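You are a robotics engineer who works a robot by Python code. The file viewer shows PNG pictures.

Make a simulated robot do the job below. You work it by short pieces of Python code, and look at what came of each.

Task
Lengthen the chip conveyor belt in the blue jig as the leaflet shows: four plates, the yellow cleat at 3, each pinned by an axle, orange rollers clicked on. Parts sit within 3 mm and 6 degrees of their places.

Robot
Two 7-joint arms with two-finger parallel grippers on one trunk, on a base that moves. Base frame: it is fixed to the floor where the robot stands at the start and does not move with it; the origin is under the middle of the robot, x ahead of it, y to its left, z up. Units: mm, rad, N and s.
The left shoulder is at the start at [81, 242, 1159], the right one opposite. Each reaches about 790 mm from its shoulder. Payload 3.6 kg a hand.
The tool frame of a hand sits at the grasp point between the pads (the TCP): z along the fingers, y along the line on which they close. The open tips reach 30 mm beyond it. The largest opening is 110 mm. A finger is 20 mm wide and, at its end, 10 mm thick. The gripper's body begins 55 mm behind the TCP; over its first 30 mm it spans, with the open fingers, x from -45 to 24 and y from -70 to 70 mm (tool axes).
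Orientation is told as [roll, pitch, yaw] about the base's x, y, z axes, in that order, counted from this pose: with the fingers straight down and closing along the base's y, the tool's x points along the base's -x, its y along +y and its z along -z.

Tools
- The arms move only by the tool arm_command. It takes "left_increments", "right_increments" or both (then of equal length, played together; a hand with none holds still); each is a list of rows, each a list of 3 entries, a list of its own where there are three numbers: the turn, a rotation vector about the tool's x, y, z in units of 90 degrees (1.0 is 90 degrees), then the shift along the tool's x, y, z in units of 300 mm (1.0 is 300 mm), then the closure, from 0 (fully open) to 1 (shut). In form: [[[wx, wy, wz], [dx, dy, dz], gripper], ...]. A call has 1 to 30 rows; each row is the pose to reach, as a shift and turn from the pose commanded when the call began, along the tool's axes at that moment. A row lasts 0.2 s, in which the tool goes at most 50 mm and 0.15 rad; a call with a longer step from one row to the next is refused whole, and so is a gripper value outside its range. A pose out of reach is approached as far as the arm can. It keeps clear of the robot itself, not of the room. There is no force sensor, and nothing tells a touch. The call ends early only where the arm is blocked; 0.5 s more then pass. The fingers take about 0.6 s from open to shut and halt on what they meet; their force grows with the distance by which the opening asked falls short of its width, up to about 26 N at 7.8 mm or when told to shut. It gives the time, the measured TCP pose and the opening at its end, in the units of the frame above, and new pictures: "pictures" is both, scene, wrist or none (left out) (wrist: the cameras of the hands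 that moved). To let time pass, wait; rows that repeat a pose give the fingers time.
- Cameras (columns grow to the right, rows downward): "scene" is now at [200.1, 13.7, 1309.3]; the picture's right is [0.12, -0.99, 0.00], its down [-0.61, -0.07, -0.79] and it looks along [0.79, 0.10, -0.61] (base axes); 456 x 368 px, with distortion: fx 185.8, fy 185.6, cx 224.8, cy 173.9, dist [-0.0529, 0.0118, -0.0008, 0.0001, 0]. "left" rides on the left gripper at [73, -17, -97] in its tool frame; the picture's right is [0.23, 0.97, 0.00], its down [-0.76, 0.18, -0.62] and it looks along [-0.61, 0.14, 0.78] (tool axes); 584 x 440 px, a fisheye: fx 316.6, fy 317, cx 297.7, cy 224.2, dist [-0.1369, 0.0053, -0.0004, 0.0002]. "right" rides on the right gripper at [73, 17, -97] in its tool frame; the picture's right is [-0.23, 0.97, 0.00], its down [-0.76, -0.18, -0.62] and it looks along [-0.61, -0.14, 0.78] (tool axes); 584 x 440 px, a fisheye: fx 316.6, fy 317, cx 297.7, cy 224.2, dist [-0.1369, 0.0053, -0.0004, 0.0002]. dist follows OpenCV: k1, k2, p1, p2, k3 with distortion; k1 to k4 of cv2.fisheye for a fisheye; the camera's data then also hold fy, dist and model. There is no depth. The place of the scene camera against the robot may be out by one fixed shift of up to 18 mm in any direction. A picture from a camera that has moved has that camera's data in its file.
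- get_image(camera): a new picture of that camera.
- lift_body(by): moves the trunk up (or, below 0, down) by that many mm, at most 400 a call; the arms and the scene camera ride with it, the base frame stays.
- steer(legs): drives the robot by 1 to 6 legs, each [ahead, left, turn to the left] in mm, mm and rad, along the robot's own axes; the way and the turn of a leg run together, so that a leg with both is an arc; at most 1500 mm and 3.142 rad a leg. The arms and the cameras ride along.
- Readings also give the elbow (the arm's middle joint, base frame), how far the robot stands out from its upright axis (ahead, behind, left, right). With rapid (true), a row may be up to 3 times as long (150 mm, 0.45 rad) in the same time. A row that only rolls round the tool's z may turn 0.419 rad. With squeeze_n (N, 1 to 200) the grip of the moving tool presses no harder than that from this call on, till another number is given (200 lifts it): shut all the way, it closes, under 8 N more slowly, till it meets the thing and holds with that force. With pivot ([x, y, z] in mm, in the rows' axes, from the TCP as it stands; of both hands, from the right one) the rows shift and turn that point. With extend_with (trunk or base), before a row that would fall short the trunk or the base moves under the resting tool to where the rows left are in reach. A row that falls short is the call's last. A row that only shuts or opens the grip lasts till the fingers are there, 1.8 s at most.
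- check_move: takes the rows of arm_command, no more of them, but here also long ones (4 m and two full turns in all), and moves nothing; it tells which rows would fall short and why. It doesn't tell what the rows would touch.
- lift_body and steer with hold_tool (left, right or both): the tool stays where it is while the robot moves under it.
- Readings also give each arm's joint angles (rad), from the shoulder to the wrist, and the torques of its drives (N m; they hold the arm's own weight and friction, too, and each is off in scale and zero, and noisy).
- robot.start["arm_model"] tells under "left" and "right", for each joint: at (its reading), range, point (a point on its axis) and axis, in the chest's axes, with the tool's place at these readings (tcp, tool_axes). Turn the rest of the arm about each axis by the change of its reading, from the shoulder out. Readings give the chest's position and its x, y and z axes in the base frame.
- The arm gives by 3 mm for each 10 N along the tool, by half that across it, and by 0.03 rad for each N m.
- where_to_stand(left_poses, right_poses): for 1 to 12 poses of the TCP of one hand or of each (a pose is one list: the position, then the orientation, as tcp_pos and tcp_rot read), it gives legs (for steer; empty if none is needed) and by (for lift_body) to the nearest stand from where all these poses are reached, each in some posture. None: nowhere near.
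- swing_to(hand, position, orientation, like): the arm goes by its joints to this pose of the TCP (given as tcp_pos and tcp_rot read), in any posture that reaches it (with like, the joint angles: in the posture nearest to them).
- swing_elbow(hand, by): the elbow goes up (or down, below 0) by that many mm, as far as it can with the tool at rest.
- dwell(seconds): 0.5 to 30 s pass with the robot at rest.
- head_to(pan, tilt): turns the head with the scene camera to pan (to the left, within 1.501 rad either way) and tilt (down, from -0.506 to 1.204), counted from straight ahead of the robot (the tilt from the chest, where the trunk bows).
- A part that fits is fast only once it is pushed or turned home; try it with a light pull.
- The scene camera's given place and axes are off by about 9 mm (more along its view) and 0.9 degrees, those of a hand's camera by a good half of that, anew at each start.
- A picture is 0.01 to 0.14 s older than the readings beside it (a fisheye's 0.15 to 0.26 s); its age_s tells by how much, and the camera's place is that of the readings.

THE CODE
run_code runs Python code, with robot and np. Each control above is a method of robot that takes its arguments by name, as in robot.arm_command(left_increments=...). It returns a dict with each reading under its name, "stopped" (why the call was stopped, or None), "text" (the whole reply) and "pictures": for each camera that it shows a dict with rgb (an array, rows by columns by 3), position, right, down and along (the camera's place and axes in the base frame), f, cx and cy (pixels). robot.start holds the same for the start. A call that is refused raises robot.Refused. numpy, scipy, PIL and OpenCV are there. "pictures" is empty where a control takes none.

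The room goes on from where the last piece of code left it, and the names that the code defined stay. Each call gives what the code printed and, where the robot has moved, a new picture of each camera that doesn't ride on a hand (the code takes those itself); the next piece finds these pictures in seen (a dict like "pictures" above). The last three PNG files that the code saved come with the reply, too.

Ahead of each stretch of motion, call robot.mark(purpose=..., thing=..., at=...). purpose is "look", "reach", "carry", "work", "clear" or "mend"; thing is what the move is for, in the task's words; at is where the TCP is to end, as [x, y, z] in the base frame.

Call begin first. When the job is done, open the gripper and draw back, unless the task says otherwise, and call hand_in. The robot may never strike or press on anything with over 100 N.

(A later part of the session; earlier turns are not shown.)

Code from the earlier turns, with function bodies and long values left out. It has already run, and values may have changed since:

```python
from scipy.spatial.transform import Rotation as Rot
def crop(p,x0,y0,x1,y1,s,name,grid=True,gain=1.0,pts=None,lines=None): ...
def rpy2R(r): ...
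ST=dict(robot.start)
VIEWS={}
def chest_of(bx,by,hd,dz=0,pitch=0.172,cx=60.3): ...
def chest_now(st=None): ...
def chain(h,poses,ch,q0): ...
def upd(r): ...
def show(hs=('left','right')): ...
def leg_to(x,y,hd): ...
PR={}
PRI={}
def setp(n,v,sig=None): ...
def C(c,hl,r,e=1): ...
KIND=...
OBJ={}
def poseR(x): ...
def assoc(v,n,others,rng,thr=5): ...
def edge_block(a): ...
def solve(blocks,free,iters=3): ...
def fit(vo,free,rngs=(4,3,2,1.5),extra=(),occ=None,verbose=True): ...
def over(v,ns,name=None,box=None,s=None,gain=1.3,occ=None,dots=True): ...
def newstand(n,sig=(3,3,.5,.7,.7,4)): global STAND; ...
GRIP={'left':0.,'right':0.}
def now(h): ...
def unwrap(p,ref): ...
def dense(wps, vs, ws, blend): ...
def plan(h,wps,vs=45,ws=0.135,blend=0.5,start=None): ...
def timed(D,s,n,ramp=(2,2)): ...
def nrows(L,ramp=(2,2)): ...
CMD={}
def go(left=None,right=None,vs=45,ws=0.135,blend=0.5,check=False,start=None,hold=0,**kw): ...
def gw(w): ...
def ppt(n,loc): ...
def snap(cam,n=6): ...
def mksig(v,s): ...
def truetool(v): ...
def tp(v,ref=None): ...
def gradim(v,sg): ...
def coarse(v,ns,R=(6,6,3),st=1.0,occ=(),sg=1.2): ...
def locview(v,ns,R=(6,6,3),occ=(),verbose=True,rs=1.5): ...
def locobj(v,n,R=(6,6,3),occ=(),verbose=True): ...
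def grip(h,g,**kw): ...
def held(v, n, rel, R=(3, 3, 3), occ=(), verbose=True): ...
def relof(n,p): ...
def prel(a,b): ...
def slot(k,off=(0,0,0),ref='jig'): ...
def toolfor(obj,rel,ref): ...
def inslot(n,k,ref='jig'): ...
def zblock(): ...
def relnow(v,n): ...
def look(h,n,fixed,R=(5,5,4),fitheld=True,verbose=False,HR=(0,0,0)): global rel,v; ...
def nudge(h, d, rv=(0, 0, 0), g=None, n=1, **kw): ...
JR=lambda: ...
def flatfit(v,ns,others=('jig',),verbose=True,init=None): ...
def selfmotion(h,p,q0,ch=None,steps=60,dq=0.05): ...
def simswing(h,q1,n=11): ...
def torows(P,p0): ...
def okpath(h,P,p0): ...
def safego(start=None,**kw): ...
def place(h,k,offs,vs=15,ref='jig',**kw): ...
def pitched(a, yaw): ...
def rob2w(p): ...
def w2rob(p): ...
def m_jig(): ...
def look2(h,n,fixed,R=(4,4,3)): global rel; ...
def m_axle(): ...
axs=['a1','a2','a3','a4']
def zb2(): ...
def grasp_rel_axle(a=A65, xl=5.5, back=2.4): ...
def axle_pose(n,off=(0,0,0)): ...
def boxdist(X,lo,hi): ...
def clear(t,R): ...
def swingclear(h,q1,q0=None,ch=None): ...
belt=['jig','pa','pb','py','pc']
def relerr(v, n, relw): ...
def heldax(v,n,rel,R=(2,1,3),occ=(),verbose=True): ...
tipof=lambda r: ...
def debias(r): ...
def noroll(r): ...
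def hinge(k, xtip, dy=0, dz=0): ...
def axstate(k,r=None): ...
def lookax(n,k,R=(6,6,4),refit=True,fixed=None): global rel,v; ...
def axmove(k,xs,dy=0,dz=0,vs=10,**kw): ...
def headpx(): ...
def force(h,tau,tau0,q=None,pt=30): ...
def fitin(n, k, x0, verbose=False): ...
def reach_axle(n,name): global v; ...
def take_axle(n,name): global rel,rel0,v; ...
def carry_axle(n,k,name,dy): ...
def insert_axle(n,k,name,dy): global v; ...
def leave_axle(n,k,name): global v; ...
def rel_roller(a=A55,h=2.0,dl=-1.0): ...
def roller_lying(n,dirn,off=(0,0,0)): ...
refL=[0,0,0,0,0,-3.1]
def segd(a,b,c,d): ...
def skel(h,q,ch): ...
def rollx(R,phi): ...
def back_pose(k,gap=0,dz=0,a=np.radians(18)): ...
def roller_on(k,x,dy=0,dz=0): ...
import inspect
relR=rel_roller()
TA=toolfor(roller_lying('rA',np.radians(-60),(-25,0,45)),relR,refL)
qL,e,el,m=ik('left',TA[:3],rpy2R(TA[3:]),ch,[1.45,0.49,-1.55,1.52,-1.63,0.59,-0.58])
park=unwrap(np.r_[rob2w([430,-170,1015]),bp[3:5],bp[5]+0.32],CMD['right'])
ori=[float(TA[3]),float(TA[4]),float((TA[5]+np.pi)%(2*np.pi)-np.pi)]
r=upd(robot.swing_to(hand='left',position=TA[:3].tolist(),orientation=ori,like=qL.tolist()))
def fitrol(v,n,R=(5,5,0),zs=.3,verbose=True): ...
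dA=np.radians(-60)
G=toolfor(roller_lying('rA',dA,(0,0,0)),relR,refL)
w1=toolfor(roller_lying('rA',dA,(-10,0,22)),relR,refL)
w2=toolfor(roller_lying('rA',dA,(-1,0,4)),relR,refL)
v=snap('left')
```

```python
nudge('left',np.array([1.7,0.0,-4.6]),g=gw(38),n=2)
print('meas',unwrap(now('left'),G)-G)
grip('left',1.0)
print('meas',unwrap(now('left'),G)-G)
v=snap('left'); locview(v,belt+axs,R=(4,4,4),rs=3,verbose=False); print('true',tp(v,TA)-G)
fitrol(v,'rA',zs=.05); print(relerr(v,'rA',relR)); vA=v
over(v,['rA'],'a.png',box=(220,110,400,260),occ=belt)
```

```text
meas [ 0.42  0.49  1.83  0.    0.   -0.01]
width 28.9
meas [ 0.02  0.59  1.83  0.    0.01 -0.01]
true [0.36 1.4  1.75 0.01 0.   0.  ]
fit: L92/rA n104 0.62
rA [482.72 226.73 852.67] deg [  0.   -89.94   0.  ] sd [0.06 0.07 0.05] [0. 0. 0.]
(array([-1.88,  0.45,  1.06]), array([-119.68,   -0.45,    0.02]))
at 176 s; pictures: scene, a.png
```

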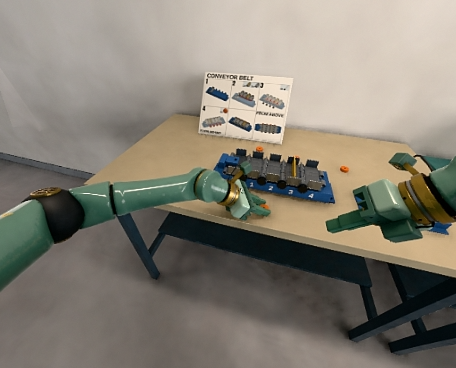

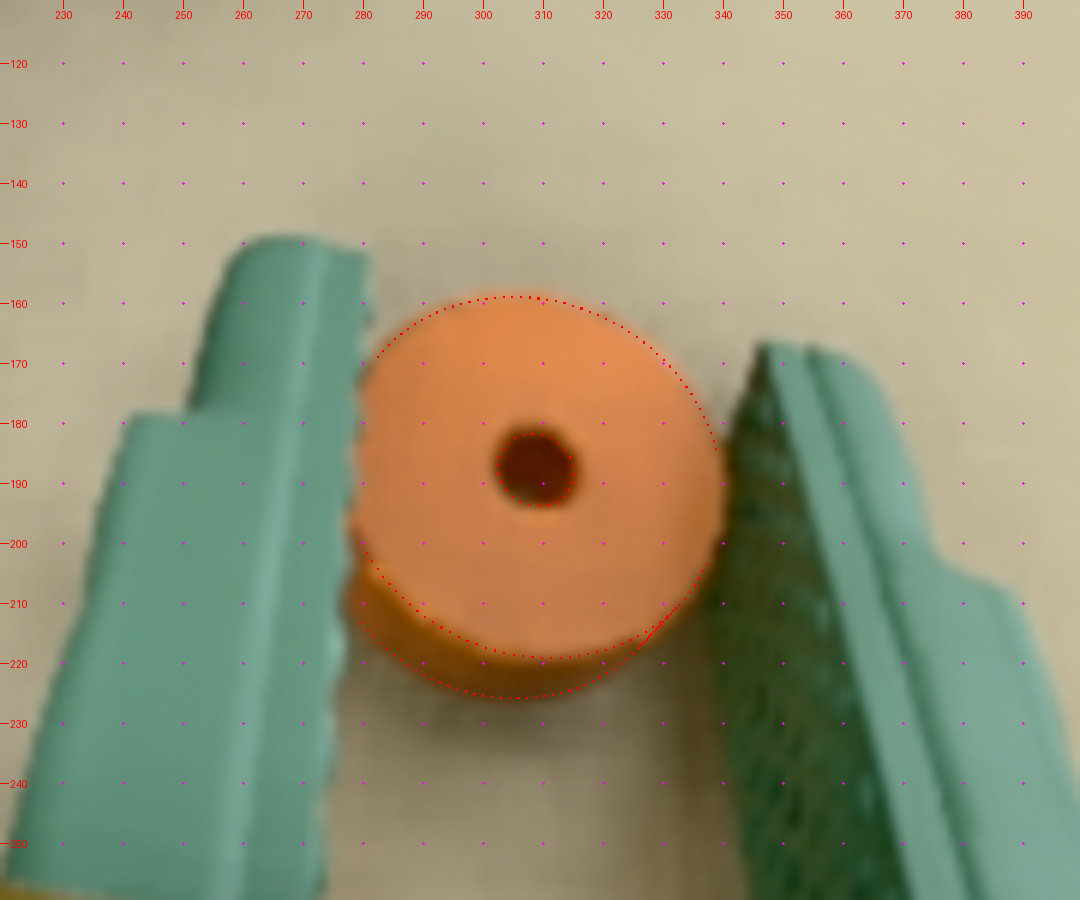

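```python
old=PR['sh_rol'].copy(); print(PRI.get('sh_rol'))
setp('sh_rol',old,[.5,.05,.5]); x=PR['rA'].copy(); setp('rA',x,[3,3,.05,1e-6,1e-6,1e-6])
fit({'L92':['rA']},['rA','sh_rol'],(2,1.5,1.2),occ=belt)
relR=rel_roller()
def relrol(v,n):
    t,Rt=truetool(v); p=Rt.T@(PR[n][:3]-t); up=Rt.T@np.array([0,0,1.]); y=np.array([0,1.,0])*np.sign(relR[1][1,1]); y=y-up*(y@up); y/=np.linalg.norm(y)
    return p,np.c_[up,y,np.cross(up,y)]
relA=relrol('L92','rA'); print(relA,relR)
D=(190,170,-0.12)
def atstand(p,S):  # world pose now that becomes p at stand S
    bx,by,hd=ST['robot x, y, heading']; l=Rot.from_euler('z',-S[2]).apply(np.array(p[:3])-[S[0],S[1],0]); return np.r_[rob2w(l),p[3],p[4],p[5]-S[2]+hd]
pl=toolfor(roller_on(1,95),relA,refL); print('pre-place',pl)
rideD=np.r_[pl[:3]+[10,0,95],pl[3:]]; ride=atstand(rideD,D); print(rideD,ride)
up=np.r_[CMD['left'][:3]+[-10,10,70],CMD['left'][3:]]
P=go(left=[up,ride],start={'left':CMD['left']},check=True)
print([{k:round(x) for k,x in clear(p[:3],rpy2R(p[3:6])).items()} for p in P['left']])
ch=chest_now(); o=chain('left',[CMD['left'],up,ride],ch,ST['left_joint angles']); print(o[-1])
chD=chest_of(*D,dz=-4)
for a in chain('left',[rideD,pl,toolfor(roller_on(1,70),relA,refL)],chD,o[-1][0]): print(a)
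```

```text
(array([14.2,  5.5,  2.7]), array([1. , 1. , 0.5]))
fit: L92/rA n104 0.24
rA [482.84 226.7  852.67] deg [  0.   -89.94   0.  ] sd [0.05 0.06 0.05] [0. 0. 0.]
sh_rol [15.06  5.47  3.3 ] sd [0.04 0.05 0.07]
(array([-8.23,  0.37, 29.22]), array([[ 0.82, -0.01,  0.57],
       [ 0.01,  1.  ,  0.  ],
       [-0.57,  0.  ,  0.82]])) (array([-7.33,  0.  , 27.19]), array([[ 0.82, -0.  ,  0.57],
       [ 0.  ,  1.  ,  0.  ],
       [-0.57,  0.  ,  0.82]]))
pre-place [735.61 334.95 917.34   0.52  -0.55  -3.37]
[ 745.61  334.95 1012.34    0.52   -0.55   -3.37] [ 373.01  497.75 1012.34    0.52   -0.55   -3.05]
left 17 rows: every row is in reach
[{'belt': 40, 'table': 18, 'rack': 273}, {'belt': 50, 'table': 56, 'rack': 283}, {'belt': 58, 'table': 73, 'rack': 306}, {'belt': 64, 'table': 76, 'rack': 327}, {'belt': 71, 'table': 79, 'rack': 347}, {'belt': 79, 'table': 83, 'rack': 367}, {'belt': 87, 'table': 87, 'rack': 387}, {'belt': 96, 'table': 91, 'rack': 407}, {'belt': 105, 'table': 95, 'rack': 426}, {'belt': 115, 'table': 100, 'rack': 444}, {'belt': 118, 'table': 105, 'rack': 462}, {'belt': 115, 'table': 108, 'rack': 480}, {'belt': 118, 'table': 112, 'rack': 497}, {'belt': 127, 'table': 117, 'rack': 515}, {'belt': 125, 'table': 122, 'rack': 531}, {'belt': 129, 'table': 128, 'rack': 546}, {'belt': 133, 'table': 131, 'rack': 553}]
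(array([ 1.85,  0.62, -1.81,  1.04, -1.54,  2.24, -0.32]), np.float64(0.0725392040241823), array([ 162.19,  626.5 , 1178.14]), np.float64(0.6246335121960302))
(array([ 1.85,  0.61, -1.81,  1.02, -1.54,  2.24, -0.33]), np.float64(0.07465936996493537), array([ 585.47,  522.32, 1178.05]), np.float64(0.6202181059700513))
(array([ 1.64,  0.62, -1.73,  1.03, -1.57,  2.06, -0.28]), np.float64(3.097156448556199e-05), array([ 583.46,  524.59, 1123.3 ]), np.float64(0.639513756230492))
(array([ 1.62,  0.71, -1.69,  1.21, -1.56,  1.99, -0.16]), np.float64(0.04278156561057234), array([ 571.31,  548.96, 1121.07]), np.float64(0.8089682288101123))
at 176 s; pictures: scene
```

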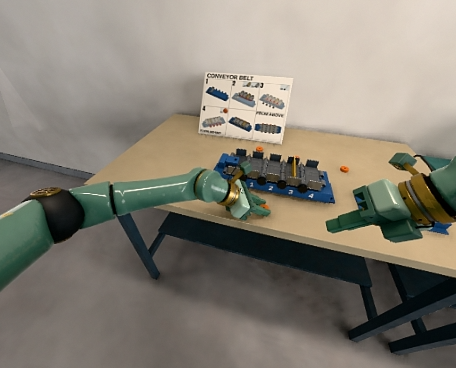

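```python
robot.mark(purpose='carry',thing='first orange roller',at=rideD[:3].tolist())
safego(left=[up,ride],start={'left':CMD['left']})
print('w',ST['left_grip_width'])
assert ST['left_grip_width']>27
leg=leg_to(*D); print(leg)
r=upd(robot.steer(legs=[leg])); print(r['text'][:200]); newstand('D'); show()
v=snap('left'); over(v,belt+axs,'a.png',box=(0,0,584,440),s=2)
```

```text
left 17 rows; err [ 0.19 -0.85 -0.94] [ 4.3  3.1 -9.9] w 28.9 q [ 1.89  0.61 -1.9   1.04 -1.45  2.19 -0.33]
w 28.9
[293.6613450684035, -8.1344223365233, -0.32]
time_s: 184.8
left_tcp_pos: [748.2, 339.5, 1009.6]
left_tcp_rot: [0.522, -0.545, 2.911]
left_grip_width: 28.9
left_joint angles: [1.894, 0.607, -1.897, 1.037, -1.457, 2.196, -0.335]
left_joint torques
left [ 748.2  339.5 1009.6] [0.522, -0.545, 2.911] w 28.9 q [ 1.89  0.61 -1.9   1.04 -1.46  2.2  -0.34] el [589.4, 526.3, 1184.8]
right [ 599.2  -49.5 1013.6] [-0.543, 0.274, 3.042] w 0.0 q [ 1.74  1.16 -1.51  2.28  1.96 -1.19 -1.8 ] el [367.4, -367.3, 1159.1]
t 184.8 base [190.8, 168.9, -0.109] chest [256.1, 162.3, 1159.1]
at 185 s; pictures: scene, a.png
```

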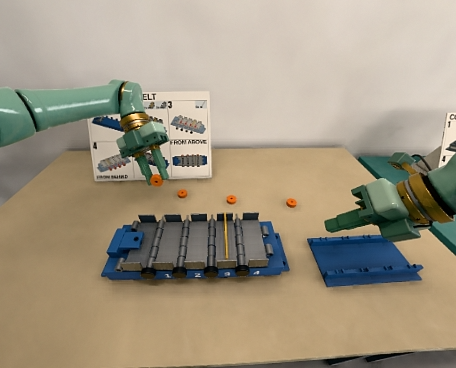

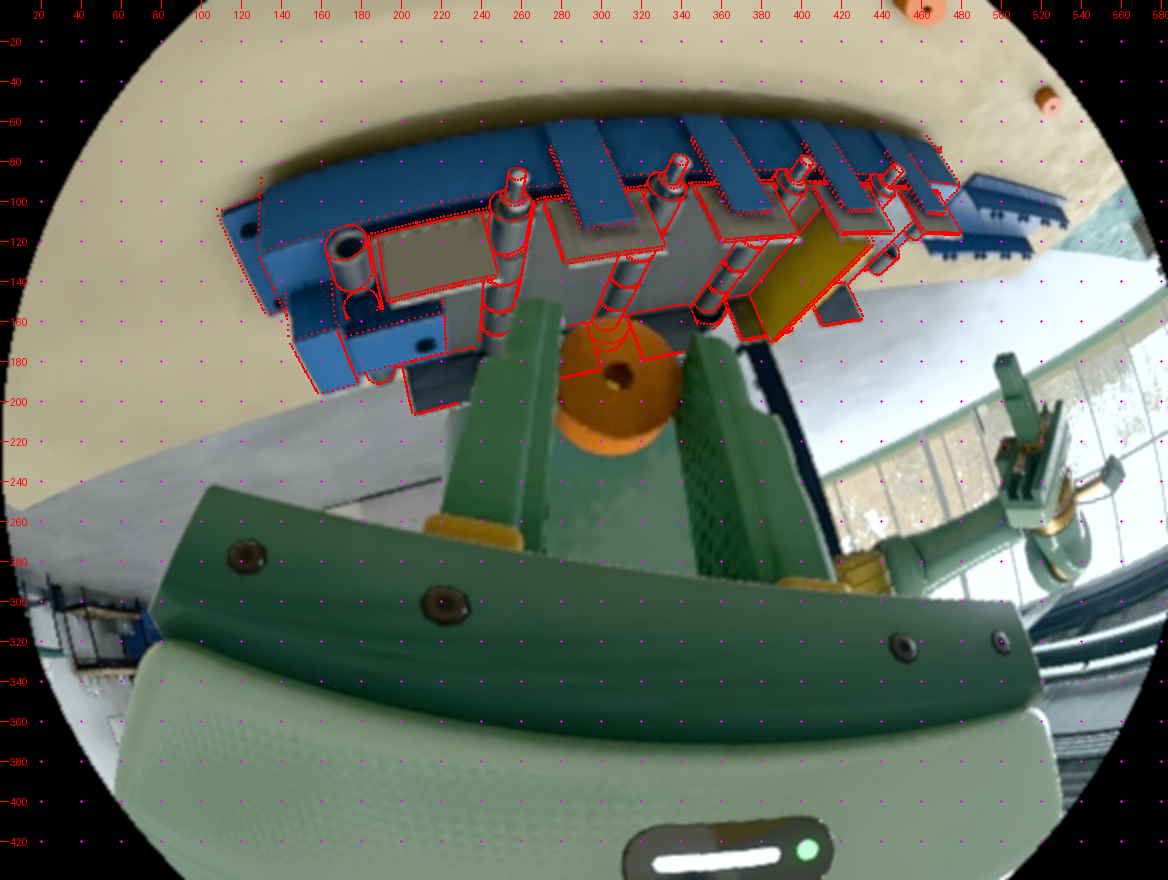

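```python
def putheld(v,n,rel):
    t,Rt=truetool(v); PR[n]=np.r_[t+Rt@rel[0],Rot.from_matrix(Rt@rel[1]).as_euler('xyz')]
putheld(v,'rA',relA)
locview(v,belt+axs,R=(5,5,4),occ=['rA'],rs=3); putheld(v,'rA',relA); vL=v
print('true-meas',tp(v,rideD)-unwrap(now('left'),rideD))
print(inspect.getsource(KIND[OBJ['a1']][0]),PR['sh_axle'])
over(v,belt+axs+['rA'],'a.png',box=(230,65,360,135),s=9); over(v,belt+axs+['rA'],'b.png',box=(230,65,360,135),s=9,dots=False)
over(v,['rA'],'c.png',box=(260,140,360,240),s=8)
```

```text
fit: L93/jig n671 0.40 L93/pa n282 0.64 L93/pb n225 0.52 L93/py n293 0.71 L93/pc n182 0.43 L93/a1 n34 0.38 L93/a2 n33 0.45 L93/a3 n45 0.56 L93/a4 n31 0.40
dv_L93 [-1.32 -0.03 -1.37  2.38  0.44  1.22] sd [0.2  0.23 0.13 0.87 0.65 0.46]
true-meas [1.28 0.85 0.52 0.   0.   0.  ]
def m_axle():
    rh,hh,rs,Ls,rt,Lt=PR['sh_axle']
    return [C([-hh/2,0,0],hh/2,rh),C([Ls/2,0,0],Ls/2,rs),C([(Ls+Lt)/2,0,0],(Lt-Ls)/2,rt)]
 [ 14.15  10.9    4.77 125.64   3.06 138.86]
at 185 s; pictures: a.png, b.png, c.png
```

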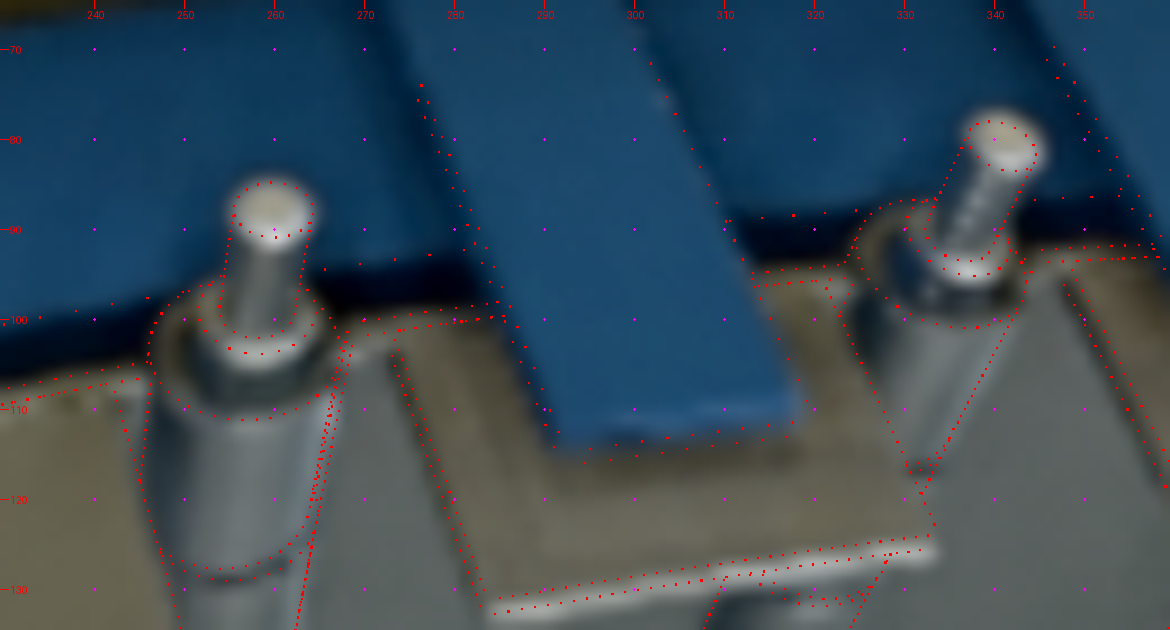

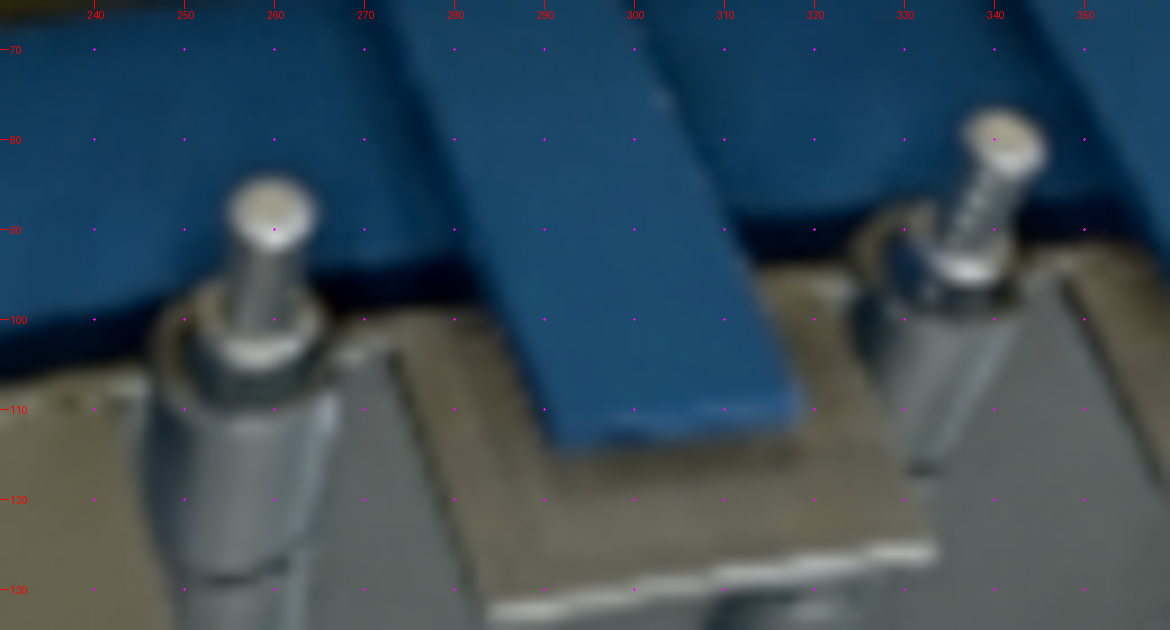

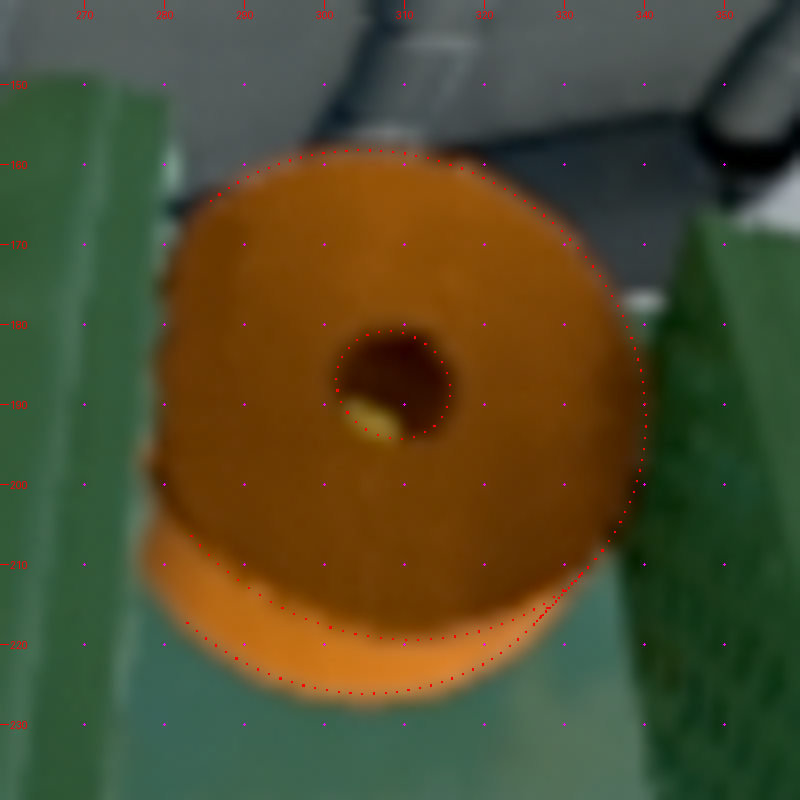

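```python
def heldrol(v,n,rel,sp=1.5,sa=.15,occ=None,verbose=True):
    putheld(v,n,rel); x=PR[n].copy(); setp(n,x,[sp,sp,sp,1e-6,sa,sa])
    fit({v:[n]},[n],(3,2,1.5,1.2),occ=occ,verbose=False); r=relnow(v,n)
    if verbose: print(n,'in hand vs before: shift',(rel[1].T@(r[0]-rel[0])).round(2),'axis tilt deg',np.degrees(np.cross([1,0,0],rel[1].T@r[1][:,0])).round(1))
    up=r[1][:,0]; y=np.array([0,1.,0]); y=y-up*(y@up); y/=np.linalg.norm(y)
    return r[0],np.c_[up,y,np.cross(up,y)]
r1=heldrol(v,'rA',relA); over(v,['rA'],'c.png',box=(260,140,360,240),s=8)
r2=heldrol(v,'rA',relA,sp=.3)
crop(VIEWS['L92']['p'],260,140,360,240,8,'b.png',gain=1.3)
```

```text
rA in hand vs before: shift [ 1.84 -0.21 -0.85] axis tilt deg [ 0.  -2.6 -1.8]
rA in hand vs before: shift [ 0.44  0.17 -0.2 ] axis tilt deg [ 0.  -1.7 -2.7]
at 185 s; pictures: c.png, b.png
```

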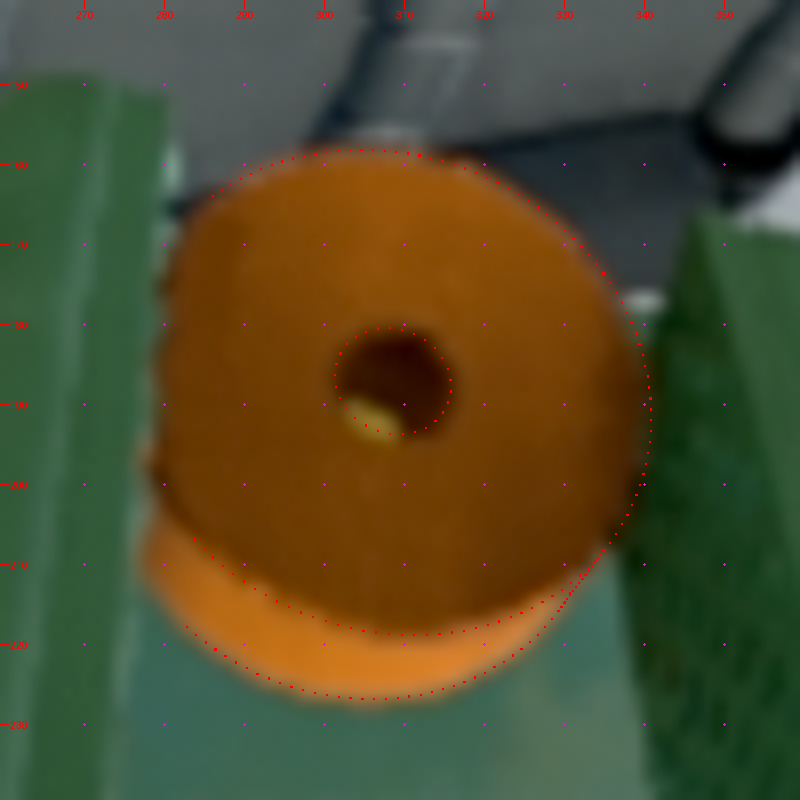

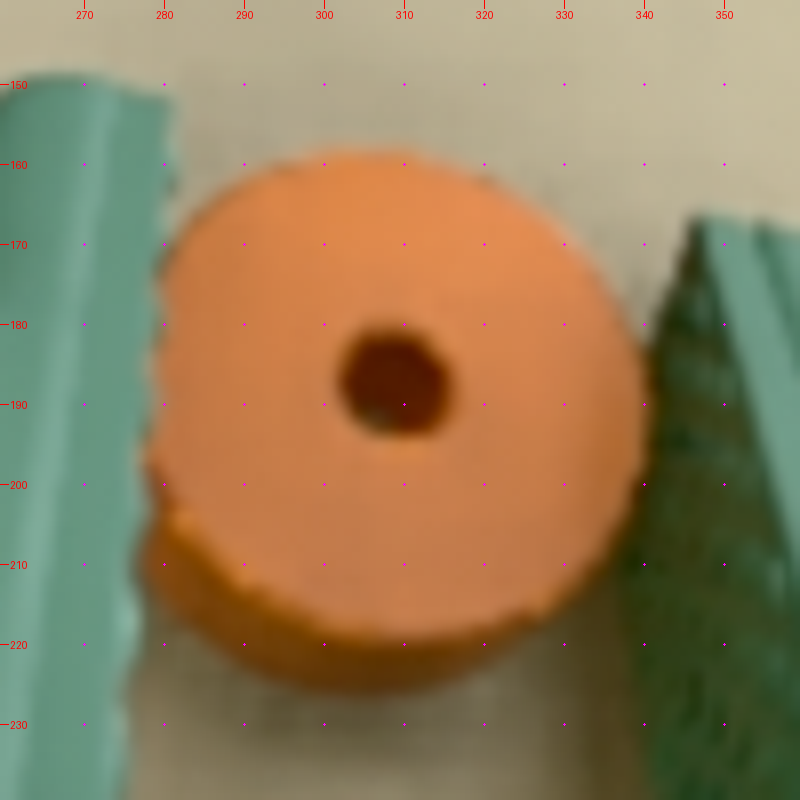

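```python
def stub(n):  # place of the axle's tip in jig axes
    t,R=poseR(PR[n]); return JR().T@(t+R@[PR['sh_axle'][5],0,0]-PR['jig'][:3])
for k,n in enumerate(axs,1): print(n,stub(n)-[0,31.75-63.5*k,0])
sL=tp(vL,rideD); pl=toolfor(roller_on(1,92,0.5,0),relA,refL)
CMD['right']=unwrap(now('right'),refL)
b1=back_pose(1,10); wR=[np.r_[b1[:3]+[-15,-90,55],b1[3:]],b1]
P=go(left=[pl],right=wR,start={'left':sL,'right':CMD['right']},check=True)
print([{k:round(x) for k,x in clear(p[:3],rpy2R(p[3:6])).items()} for p in P['right']])
print([round(clear(p[:3],rpy2R(p[3:6]))['belt']) for p in P['left']])
ch=chest_now(); oR=chain('right',[CMD['right']]+wR,ch,ST['right_joint angles']); print(oR[-1])
```

```text
a1 [78.45  0.4  -0.03]
a2 [77.89  0.83  0.15]
a3 [77.62  1.13  0.28]
a4 [77.77  0.61  0.05]
left 10 rows: every row is in reach
right 10 rows: every row is in reach
[{'belt': 59, 'table': 125, 'rack': 78}, {'belt': 32, 'table': 120, 'rack': 90}, {'belt': 26, 'table': 114, 'rack': 116}, {'belt': 22, 'table': 108, 'rack': 132}, {'belt': 20, 'table': 102, 'rack': 155}, {'belt': 22, 'table': 96, 'rack': 183}, {'belt': 25, 'table': 86, 'rack': 214}, {'belt': 20, 'table': 66, 'rack': 238}, {'belt': 12, 'table': 45, 'rack': 258}, {'belt': 9, 'table': 36, 'rack': 269}]
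[51, 42, 32, 24, 19, 17, 15, 13, 11, 10]
(array([ 1.37, -0.05, -1.58,  2.02,  1.25, -1.61, -0.69]), np.float64(0.04154702144781214), array([ 539.25,  -69.26, 1040.74]), np.float64(0.18354485517281338))
at 185 s; pictures: scene
```

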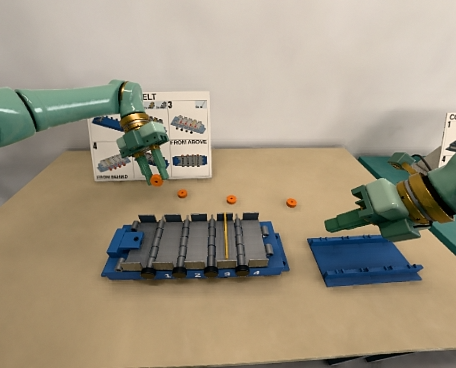

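```python
wR=[np.r_[b1[:3]+[-25,-100,65],b1[3:]],b1]
robot.mark(purpose='carry',thing='first orange roller',at=pl[:3].tolist())
safego(left=[np.r_[pl[:3]+[6,0,25],pl[3:]],pl],right=wR,start={'left':sL,'right':CMD['right']},vs=35)
show()
def lookL(n,rel,k,R=(4,4,4),extra=()):
    global vL
    vL=snap('left'); putheld(vL,n,rel); ms=belt+axs+ON
    locview(vL,ms,R=R,occ=[n],rs=3,verbose=False); putheld(vL,n,rel)
    t,Rr=poseR(PR[n]); c=JR().T@(t-PR['jig'][:3])-[0,31.75-63.5*k,0]; ax=JR().T@Rr[:,0]
    print(vL,'roller centre',c,'front of hole',c-5.47*ax,'axis',np.degrees(ax[1:]),'| stub',stub(axs[k-1])-[0,31.75-63.5*k,0]); return c
def lookR(k,R=(4,4,4)):
    global vR
    vR=snap('right'); locview(vR,belt+axs,R=R,rs=3,verbose=False); t,Rt=truetool(vR)
    e=JR().T@(t+Rt@[9.6,0,30]-PR['jig'][:3])-[0,31.75-63.5*k,0]; print(vR,'right tip edge',e); return e
ON=[]
c=lookL('rA',relA,1); e=lookR(1)
over(vL,belt+axs+['rA'],'a.png',box=(170,60,450,290),s=4); over(vR,belt+axs,'b.png',box=(0,0,584,440),s=2)
```

```text
left 13 rows; err [-1.48 -1.58 -0.54] [ 4.3  2.1 -7.1] w 28.9 q [ 1.71  0.63 -1.85  1.09 -1.43  1.97 -0.25]
right 13 rows; err [-1.71 -0.4   1.87] [-1.4 -1.9  1.2] w 0.0 q [ 1.61 -0.07 -1.74  2.03  1.24 -1.37 -0.59]
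left [731.1 333.7 916.8] [0.522, -0.545, 2.911] w 28.9 q [ 1.71  0.63 -1.85  1.09 -1.43  1.97 -0.25] el [584.6, 528.9, 1136.3]
right [517.1 301.2 924.1] [-0.547, 0.269, 3.039] w 0.0 q [ 1.61 -0.07 -1.74  2.03  1.24 -1.37 -0.59] el [558.6, -65.8, 1109.2]
t 187.9 base [190.7, 168.9, -0.109] chest [255.8, 162.4, 1159.1]
L94 roller centre [93.05  0.46 -1.76] front of hole [87.58  0.49 -1.77] axis [-0.33  0.11] | stub [78.45  0.4  -0.03]
R95 right tip edge [-82.53  -1.81   1.5 ]
at 188 s; pictures: scene, a.png, b.png
```

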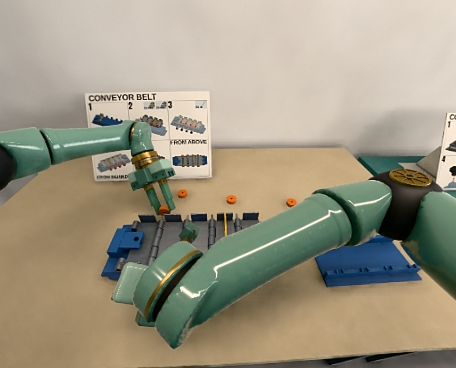

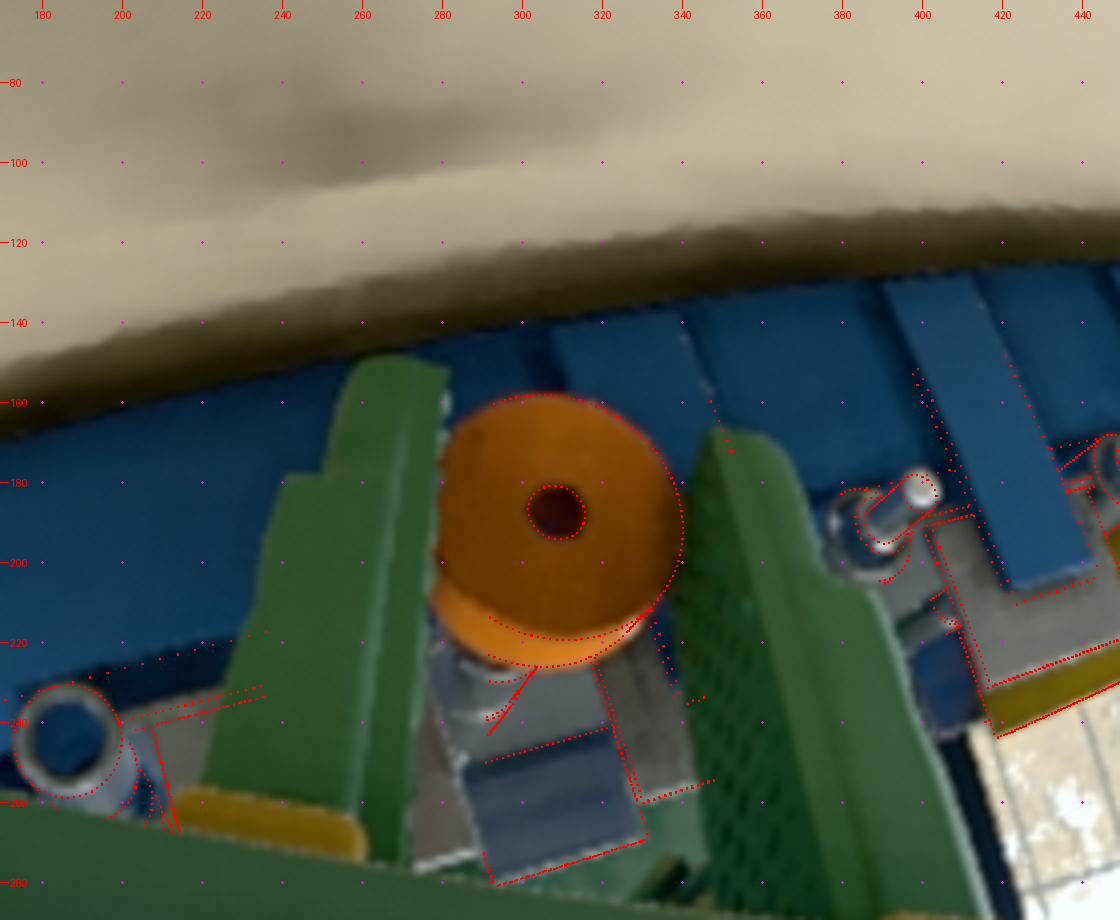

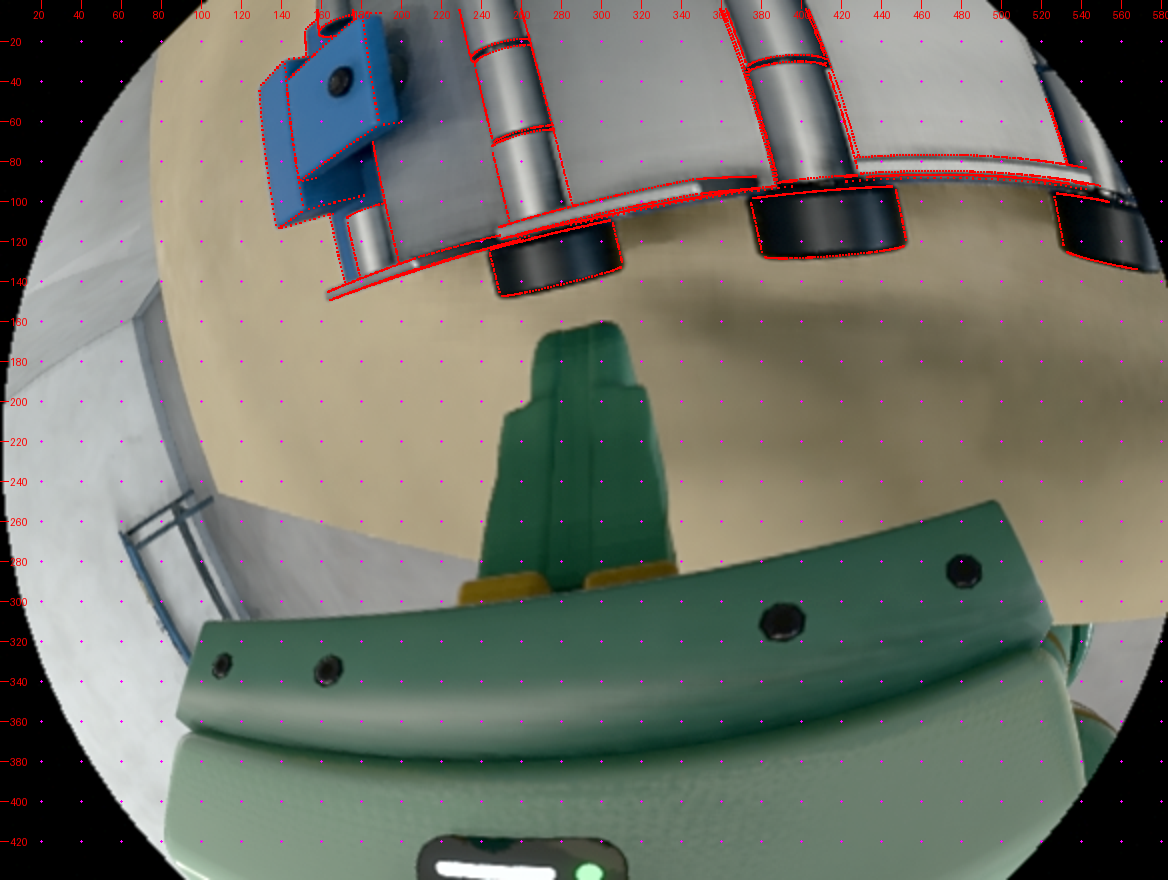

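```python
print(PR['sh_jig'],PRI['sh_jig'])
print(PR['sh_plate'])
print(KIND)
print(PR['dv_L94'],PR['dv_L93'],PR['dv_R95'])
over(vL,belt+axs+['rA'],'a.png',box=(0,0,584,440),s=2)
over(vL,belt+axs+['rA'],'b.png',box=(360,110,560,260),s=6)
```

```text
[  59.46   67.66 -310.24   61.     63.13   10.88   17.96   41.98   62.7    29.59   17.68   -2.16   19.67   17.59   45.01   50.3    25.3     4.74] (array([  58.3 ,   67.56, -310.03,   61.  ,   63.2 ,   10.98,   17.73,   42.2 ,   62.6 ,   29.18,   17.93,   -1.96,   19.55,   17.84,   45.  ,   48.  ,   24.  ,
          5.  ]), array([1. , 1. , 1. , 0.3, 1. , 1. , 1. , 1. , 1. , 1. , 1. , 1. , 1. , 1. , 0.3, 3. , 3. , 1.5]))
[63.49 59.9  22.73  1.09 -0.49  7.88 11.28 24.12 19.45  2.3  29.41  1.68 34.81]
{'plate': (<function m_plate at 0x7f4210f7b7e0>, ['sh_plate']), 'cleat': (<function <lambda> at 0x7f4210f7b9c0>, ['sh_plate']), 'jig': (<function m_jig at 0x7f4210d93c40>, ['sh_plate', 'sh_jig']), 'rol': (<function m_rol at 0x7f4210f7b920>, ['sh_rol']), 'axle': (<function m_axle at 0x7f4210d923e0>, ['sh_axle'])}
[-3.9  -2.36 -1.25  0.97  0.3   2.42] [-1.32 -0.03 -1.37  2.38  0.44  1.22] [ 0.13 -0.37 -0.45 -0.76  1.87  3.39]
at 188 s; pictures: a.png, b.png
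```

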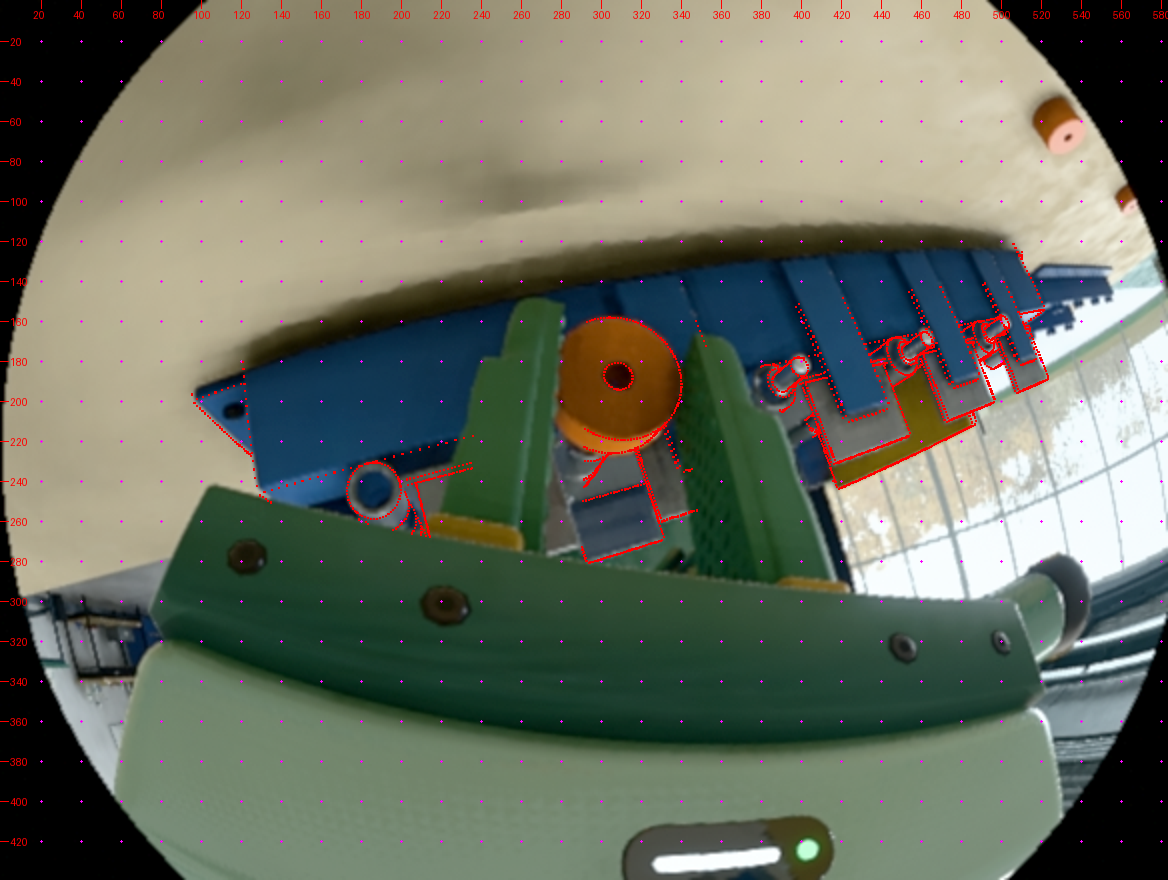

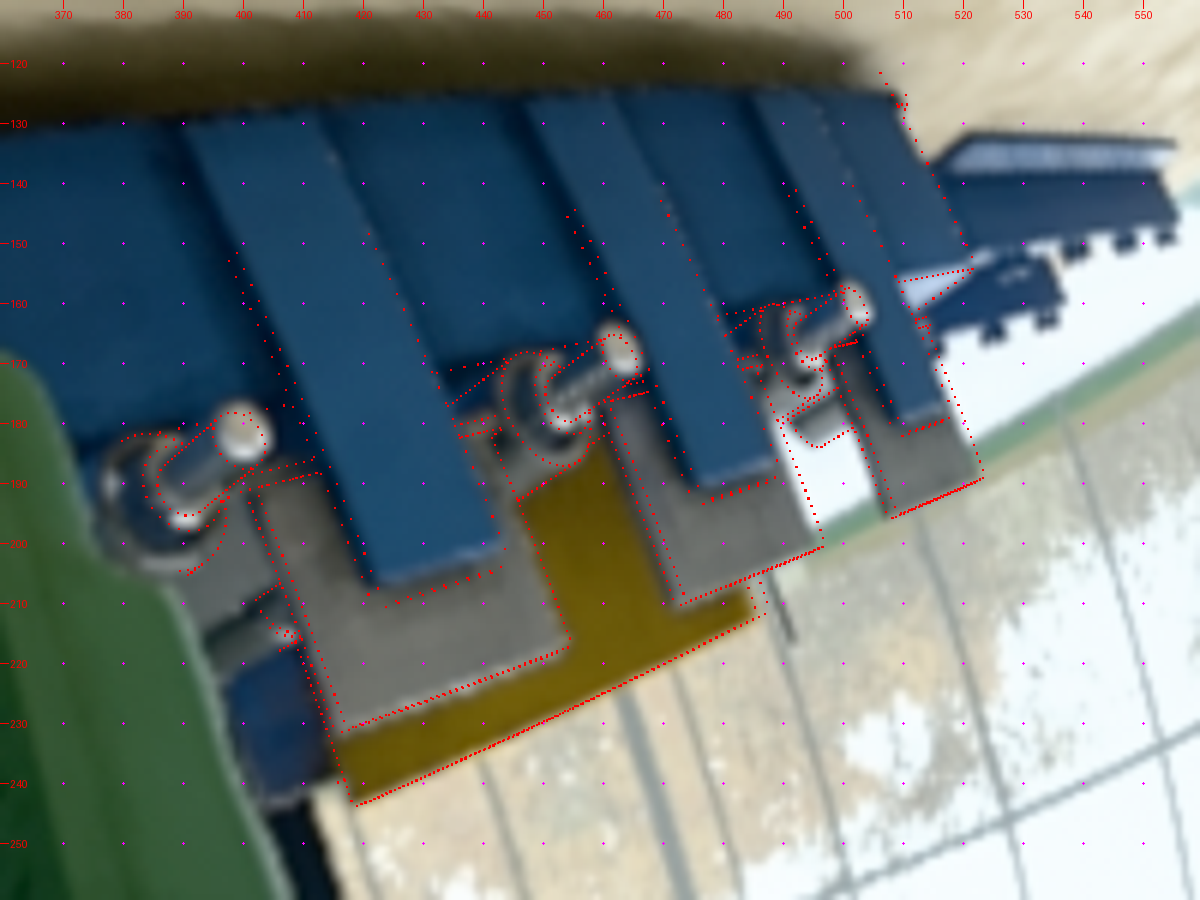

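```python
def m_axle2():
    rh,hh,rs,Ls,rt,Lt=PR['sh_axle']
    return [C([-hh/2,0,0],hh/2,rh),C([Ls/2,0,0],Ls/2,rs),C([(Ls+Lt-1.2)/2,0,0],(Lt-1.2-Ls)/2,2.7),C([Lt-.6,0,0],.6,3.35)]
KIND['axle']=(m_axle2,['sh_axle'])
for n in axs: setp(n,PR[n],[.4,.3,.3,1e-6,.004,.005])
def rearfit(vs,rels,free=axs):
    for rg in (2,1.5,1.2):
        As=[]
        for w in vs:
            if w in rels: putheld(w,*rels[w])
            oc=belt+axs+ON+([rels[w][0]] if w in rels else [])
            for n in belt+axs+ON:
                a=assoc(w,n,oc,rg)
                if a is not None and len(a['PI']):
                    if n in axs: a['w']=a['w']*2
                    As.append(a)
        sd=solve([edge_block(a) for a in As],list(free)+['dv_'+w for w in vs],2)
    return sd
sd=rearfit(['L93','L94','R95'],{'L93':('rA',relA),'L94':('rA',relA)},free=axs+['sh_jig'])
for k,n in enumerate(axs,1): print(n,stub(n)-[0,31.75-63.5*k,0],JR().T@(PR[n][:3]-PR['jig'][:3])-[0,31.75-63.5*k,0])
print(PR['sh_jig'],PR['dv_L94'],sd['dv_L94'],PR['dv_L93'])
putheld('L94','rA',relA); print(JR().T@(PR['rA'][:3]-PR['jig'][:3])-[0,-31.75,0])
over('L94',belt+axs+['rA'],'b.png',box=(160,140,480,290),s=4)
putheld('L93','rA',relA); over('L93',belt+axs+['rA'],'a.png',box=(230,65,460,135),s=6)
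```

```text
a1 [77.86 -0.03 -0.07] [-61.     0.17  -0.08]
a2 [77.49  0.02 -0.69] [-61.36   0.8    0.  ]
a3 [77.07 -0.55 -0.87] [-61.76   1.78  -0.48]
a4 [78.07 -0.3  -0.16] [-60.78   0.95   0.14]
[  59.61   66.77 -310.15   61.     64.09   10.86   17.71   41.47   62.53   29.38   17.33   -1.87   19.5    17.42   45.04   49.64   25.42    4.04] [-4.47 -2.39 -1.14  1.73  3.44  2.72] [0.25 0.17 0.17 0.78 1.06 0.42] [-1.7  -0.42 -1.29  2.01  1.75  2.57]
[92.98  0.5  -1.94]
at 188 s; pictures: b.png, a.png
```

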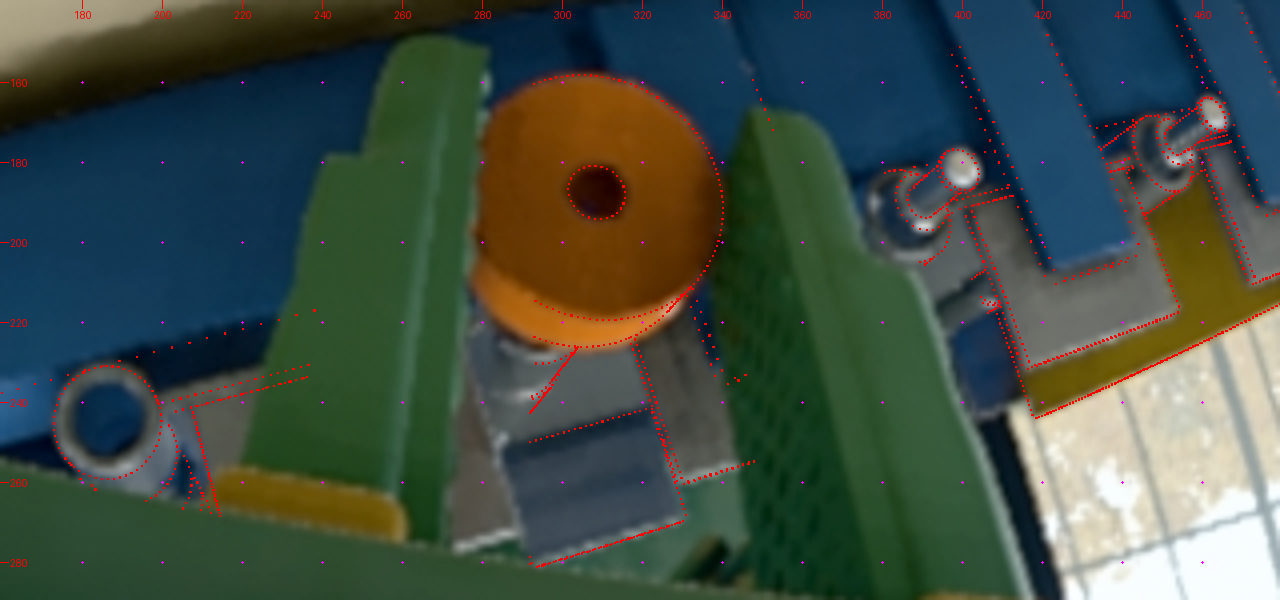

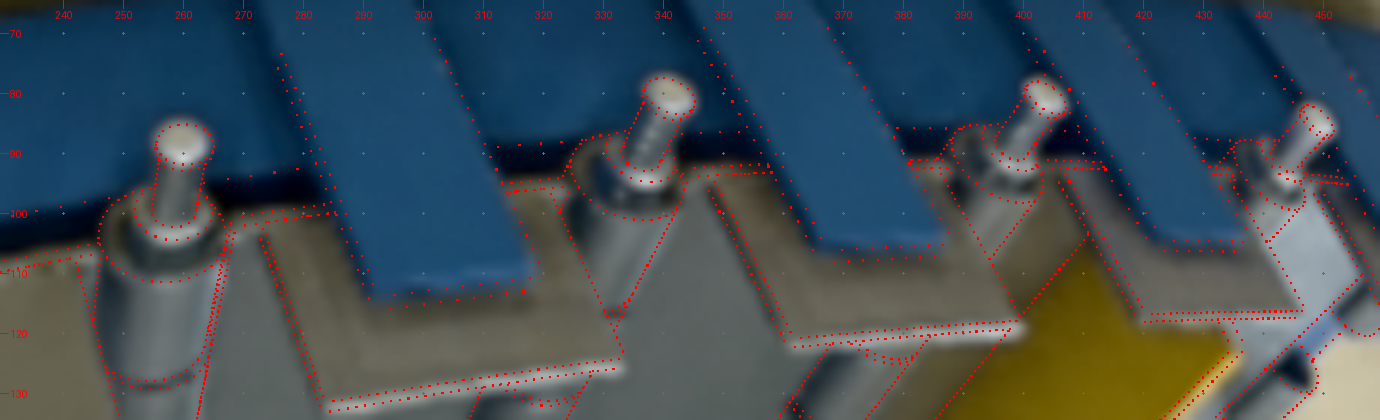

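```python
PR['sh_jig'][6]=16.3
def nudge2(dl,dr,n=2,gl=None,**kw):
    rows={}
    for h,d in(('left',dl),('right',dr)):
        if d is None: continue
        d=JR()@np.array(d,float); R=rpy2R(CMD[h][3:]); g=gl if (h=='left' and gl is not None) else GRIP[h]
        rows[h+'_increments']=[[[0,0,0],((d@R)*k/n/300).tolist(),GRIP[h]+(g-GRIP[h])*k/n] for k in range(1,n+1)]; GRIP[h]=g
        CMD[h]=np.r_[CMD[h][:3]+d,CMD[h][3:]]
    return upd(robot.arm_command(**rows,**kw))
def tq(h): return np.array(ST[h+'_joint torques'])
def jpos(h): return JR().T@(now(h)[:3]-PR['jig'][:3])
robot.mark(purpose='work',thing='first orange roller',at=toolfor(roller_on(1,70.5),relA,refL)[:3].tolist())
pL,pR=jpos('left'),jpos('right')
nudge2([-7,-0.4,2.2],[10.5,1.8,-1.0],n=3)
print('moved',jpos('left')-pL,jpos('right')-pR)
c=lookL('rA',relA,1,R=(3,3,3)); e=lookR(1,R=(3,3,3)); tL0,tR0=tq('left'),tq('right'); print(tL0,tR0)
over(vL,belt+axs+['rA'],'a.png',box=(160,120,480,290),s=4); over(vR,belt+axs,'b.png',box=(200,80,400,220),s=5)
```

```text
moved [-7.27 -1.09  3.9 ] [11.02  1.77  0.  ]
L96 roller centre [85.38 -0.64  0.83] front of hole [79.91 -0.62  0.82] axis [-0.14  0.18] | stub [77.86 -0.03 -0.07]
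R97 right tip edge [-72.03   0.58   0.28]
[16.25 -0.84  5.78 -1.59  0.53  0.59  0.15] [12.73  0.86  7.63 -0.62 -1.06 -0.59 -0.13]
at 189 s; pictures: scene, a.png, b.png
```

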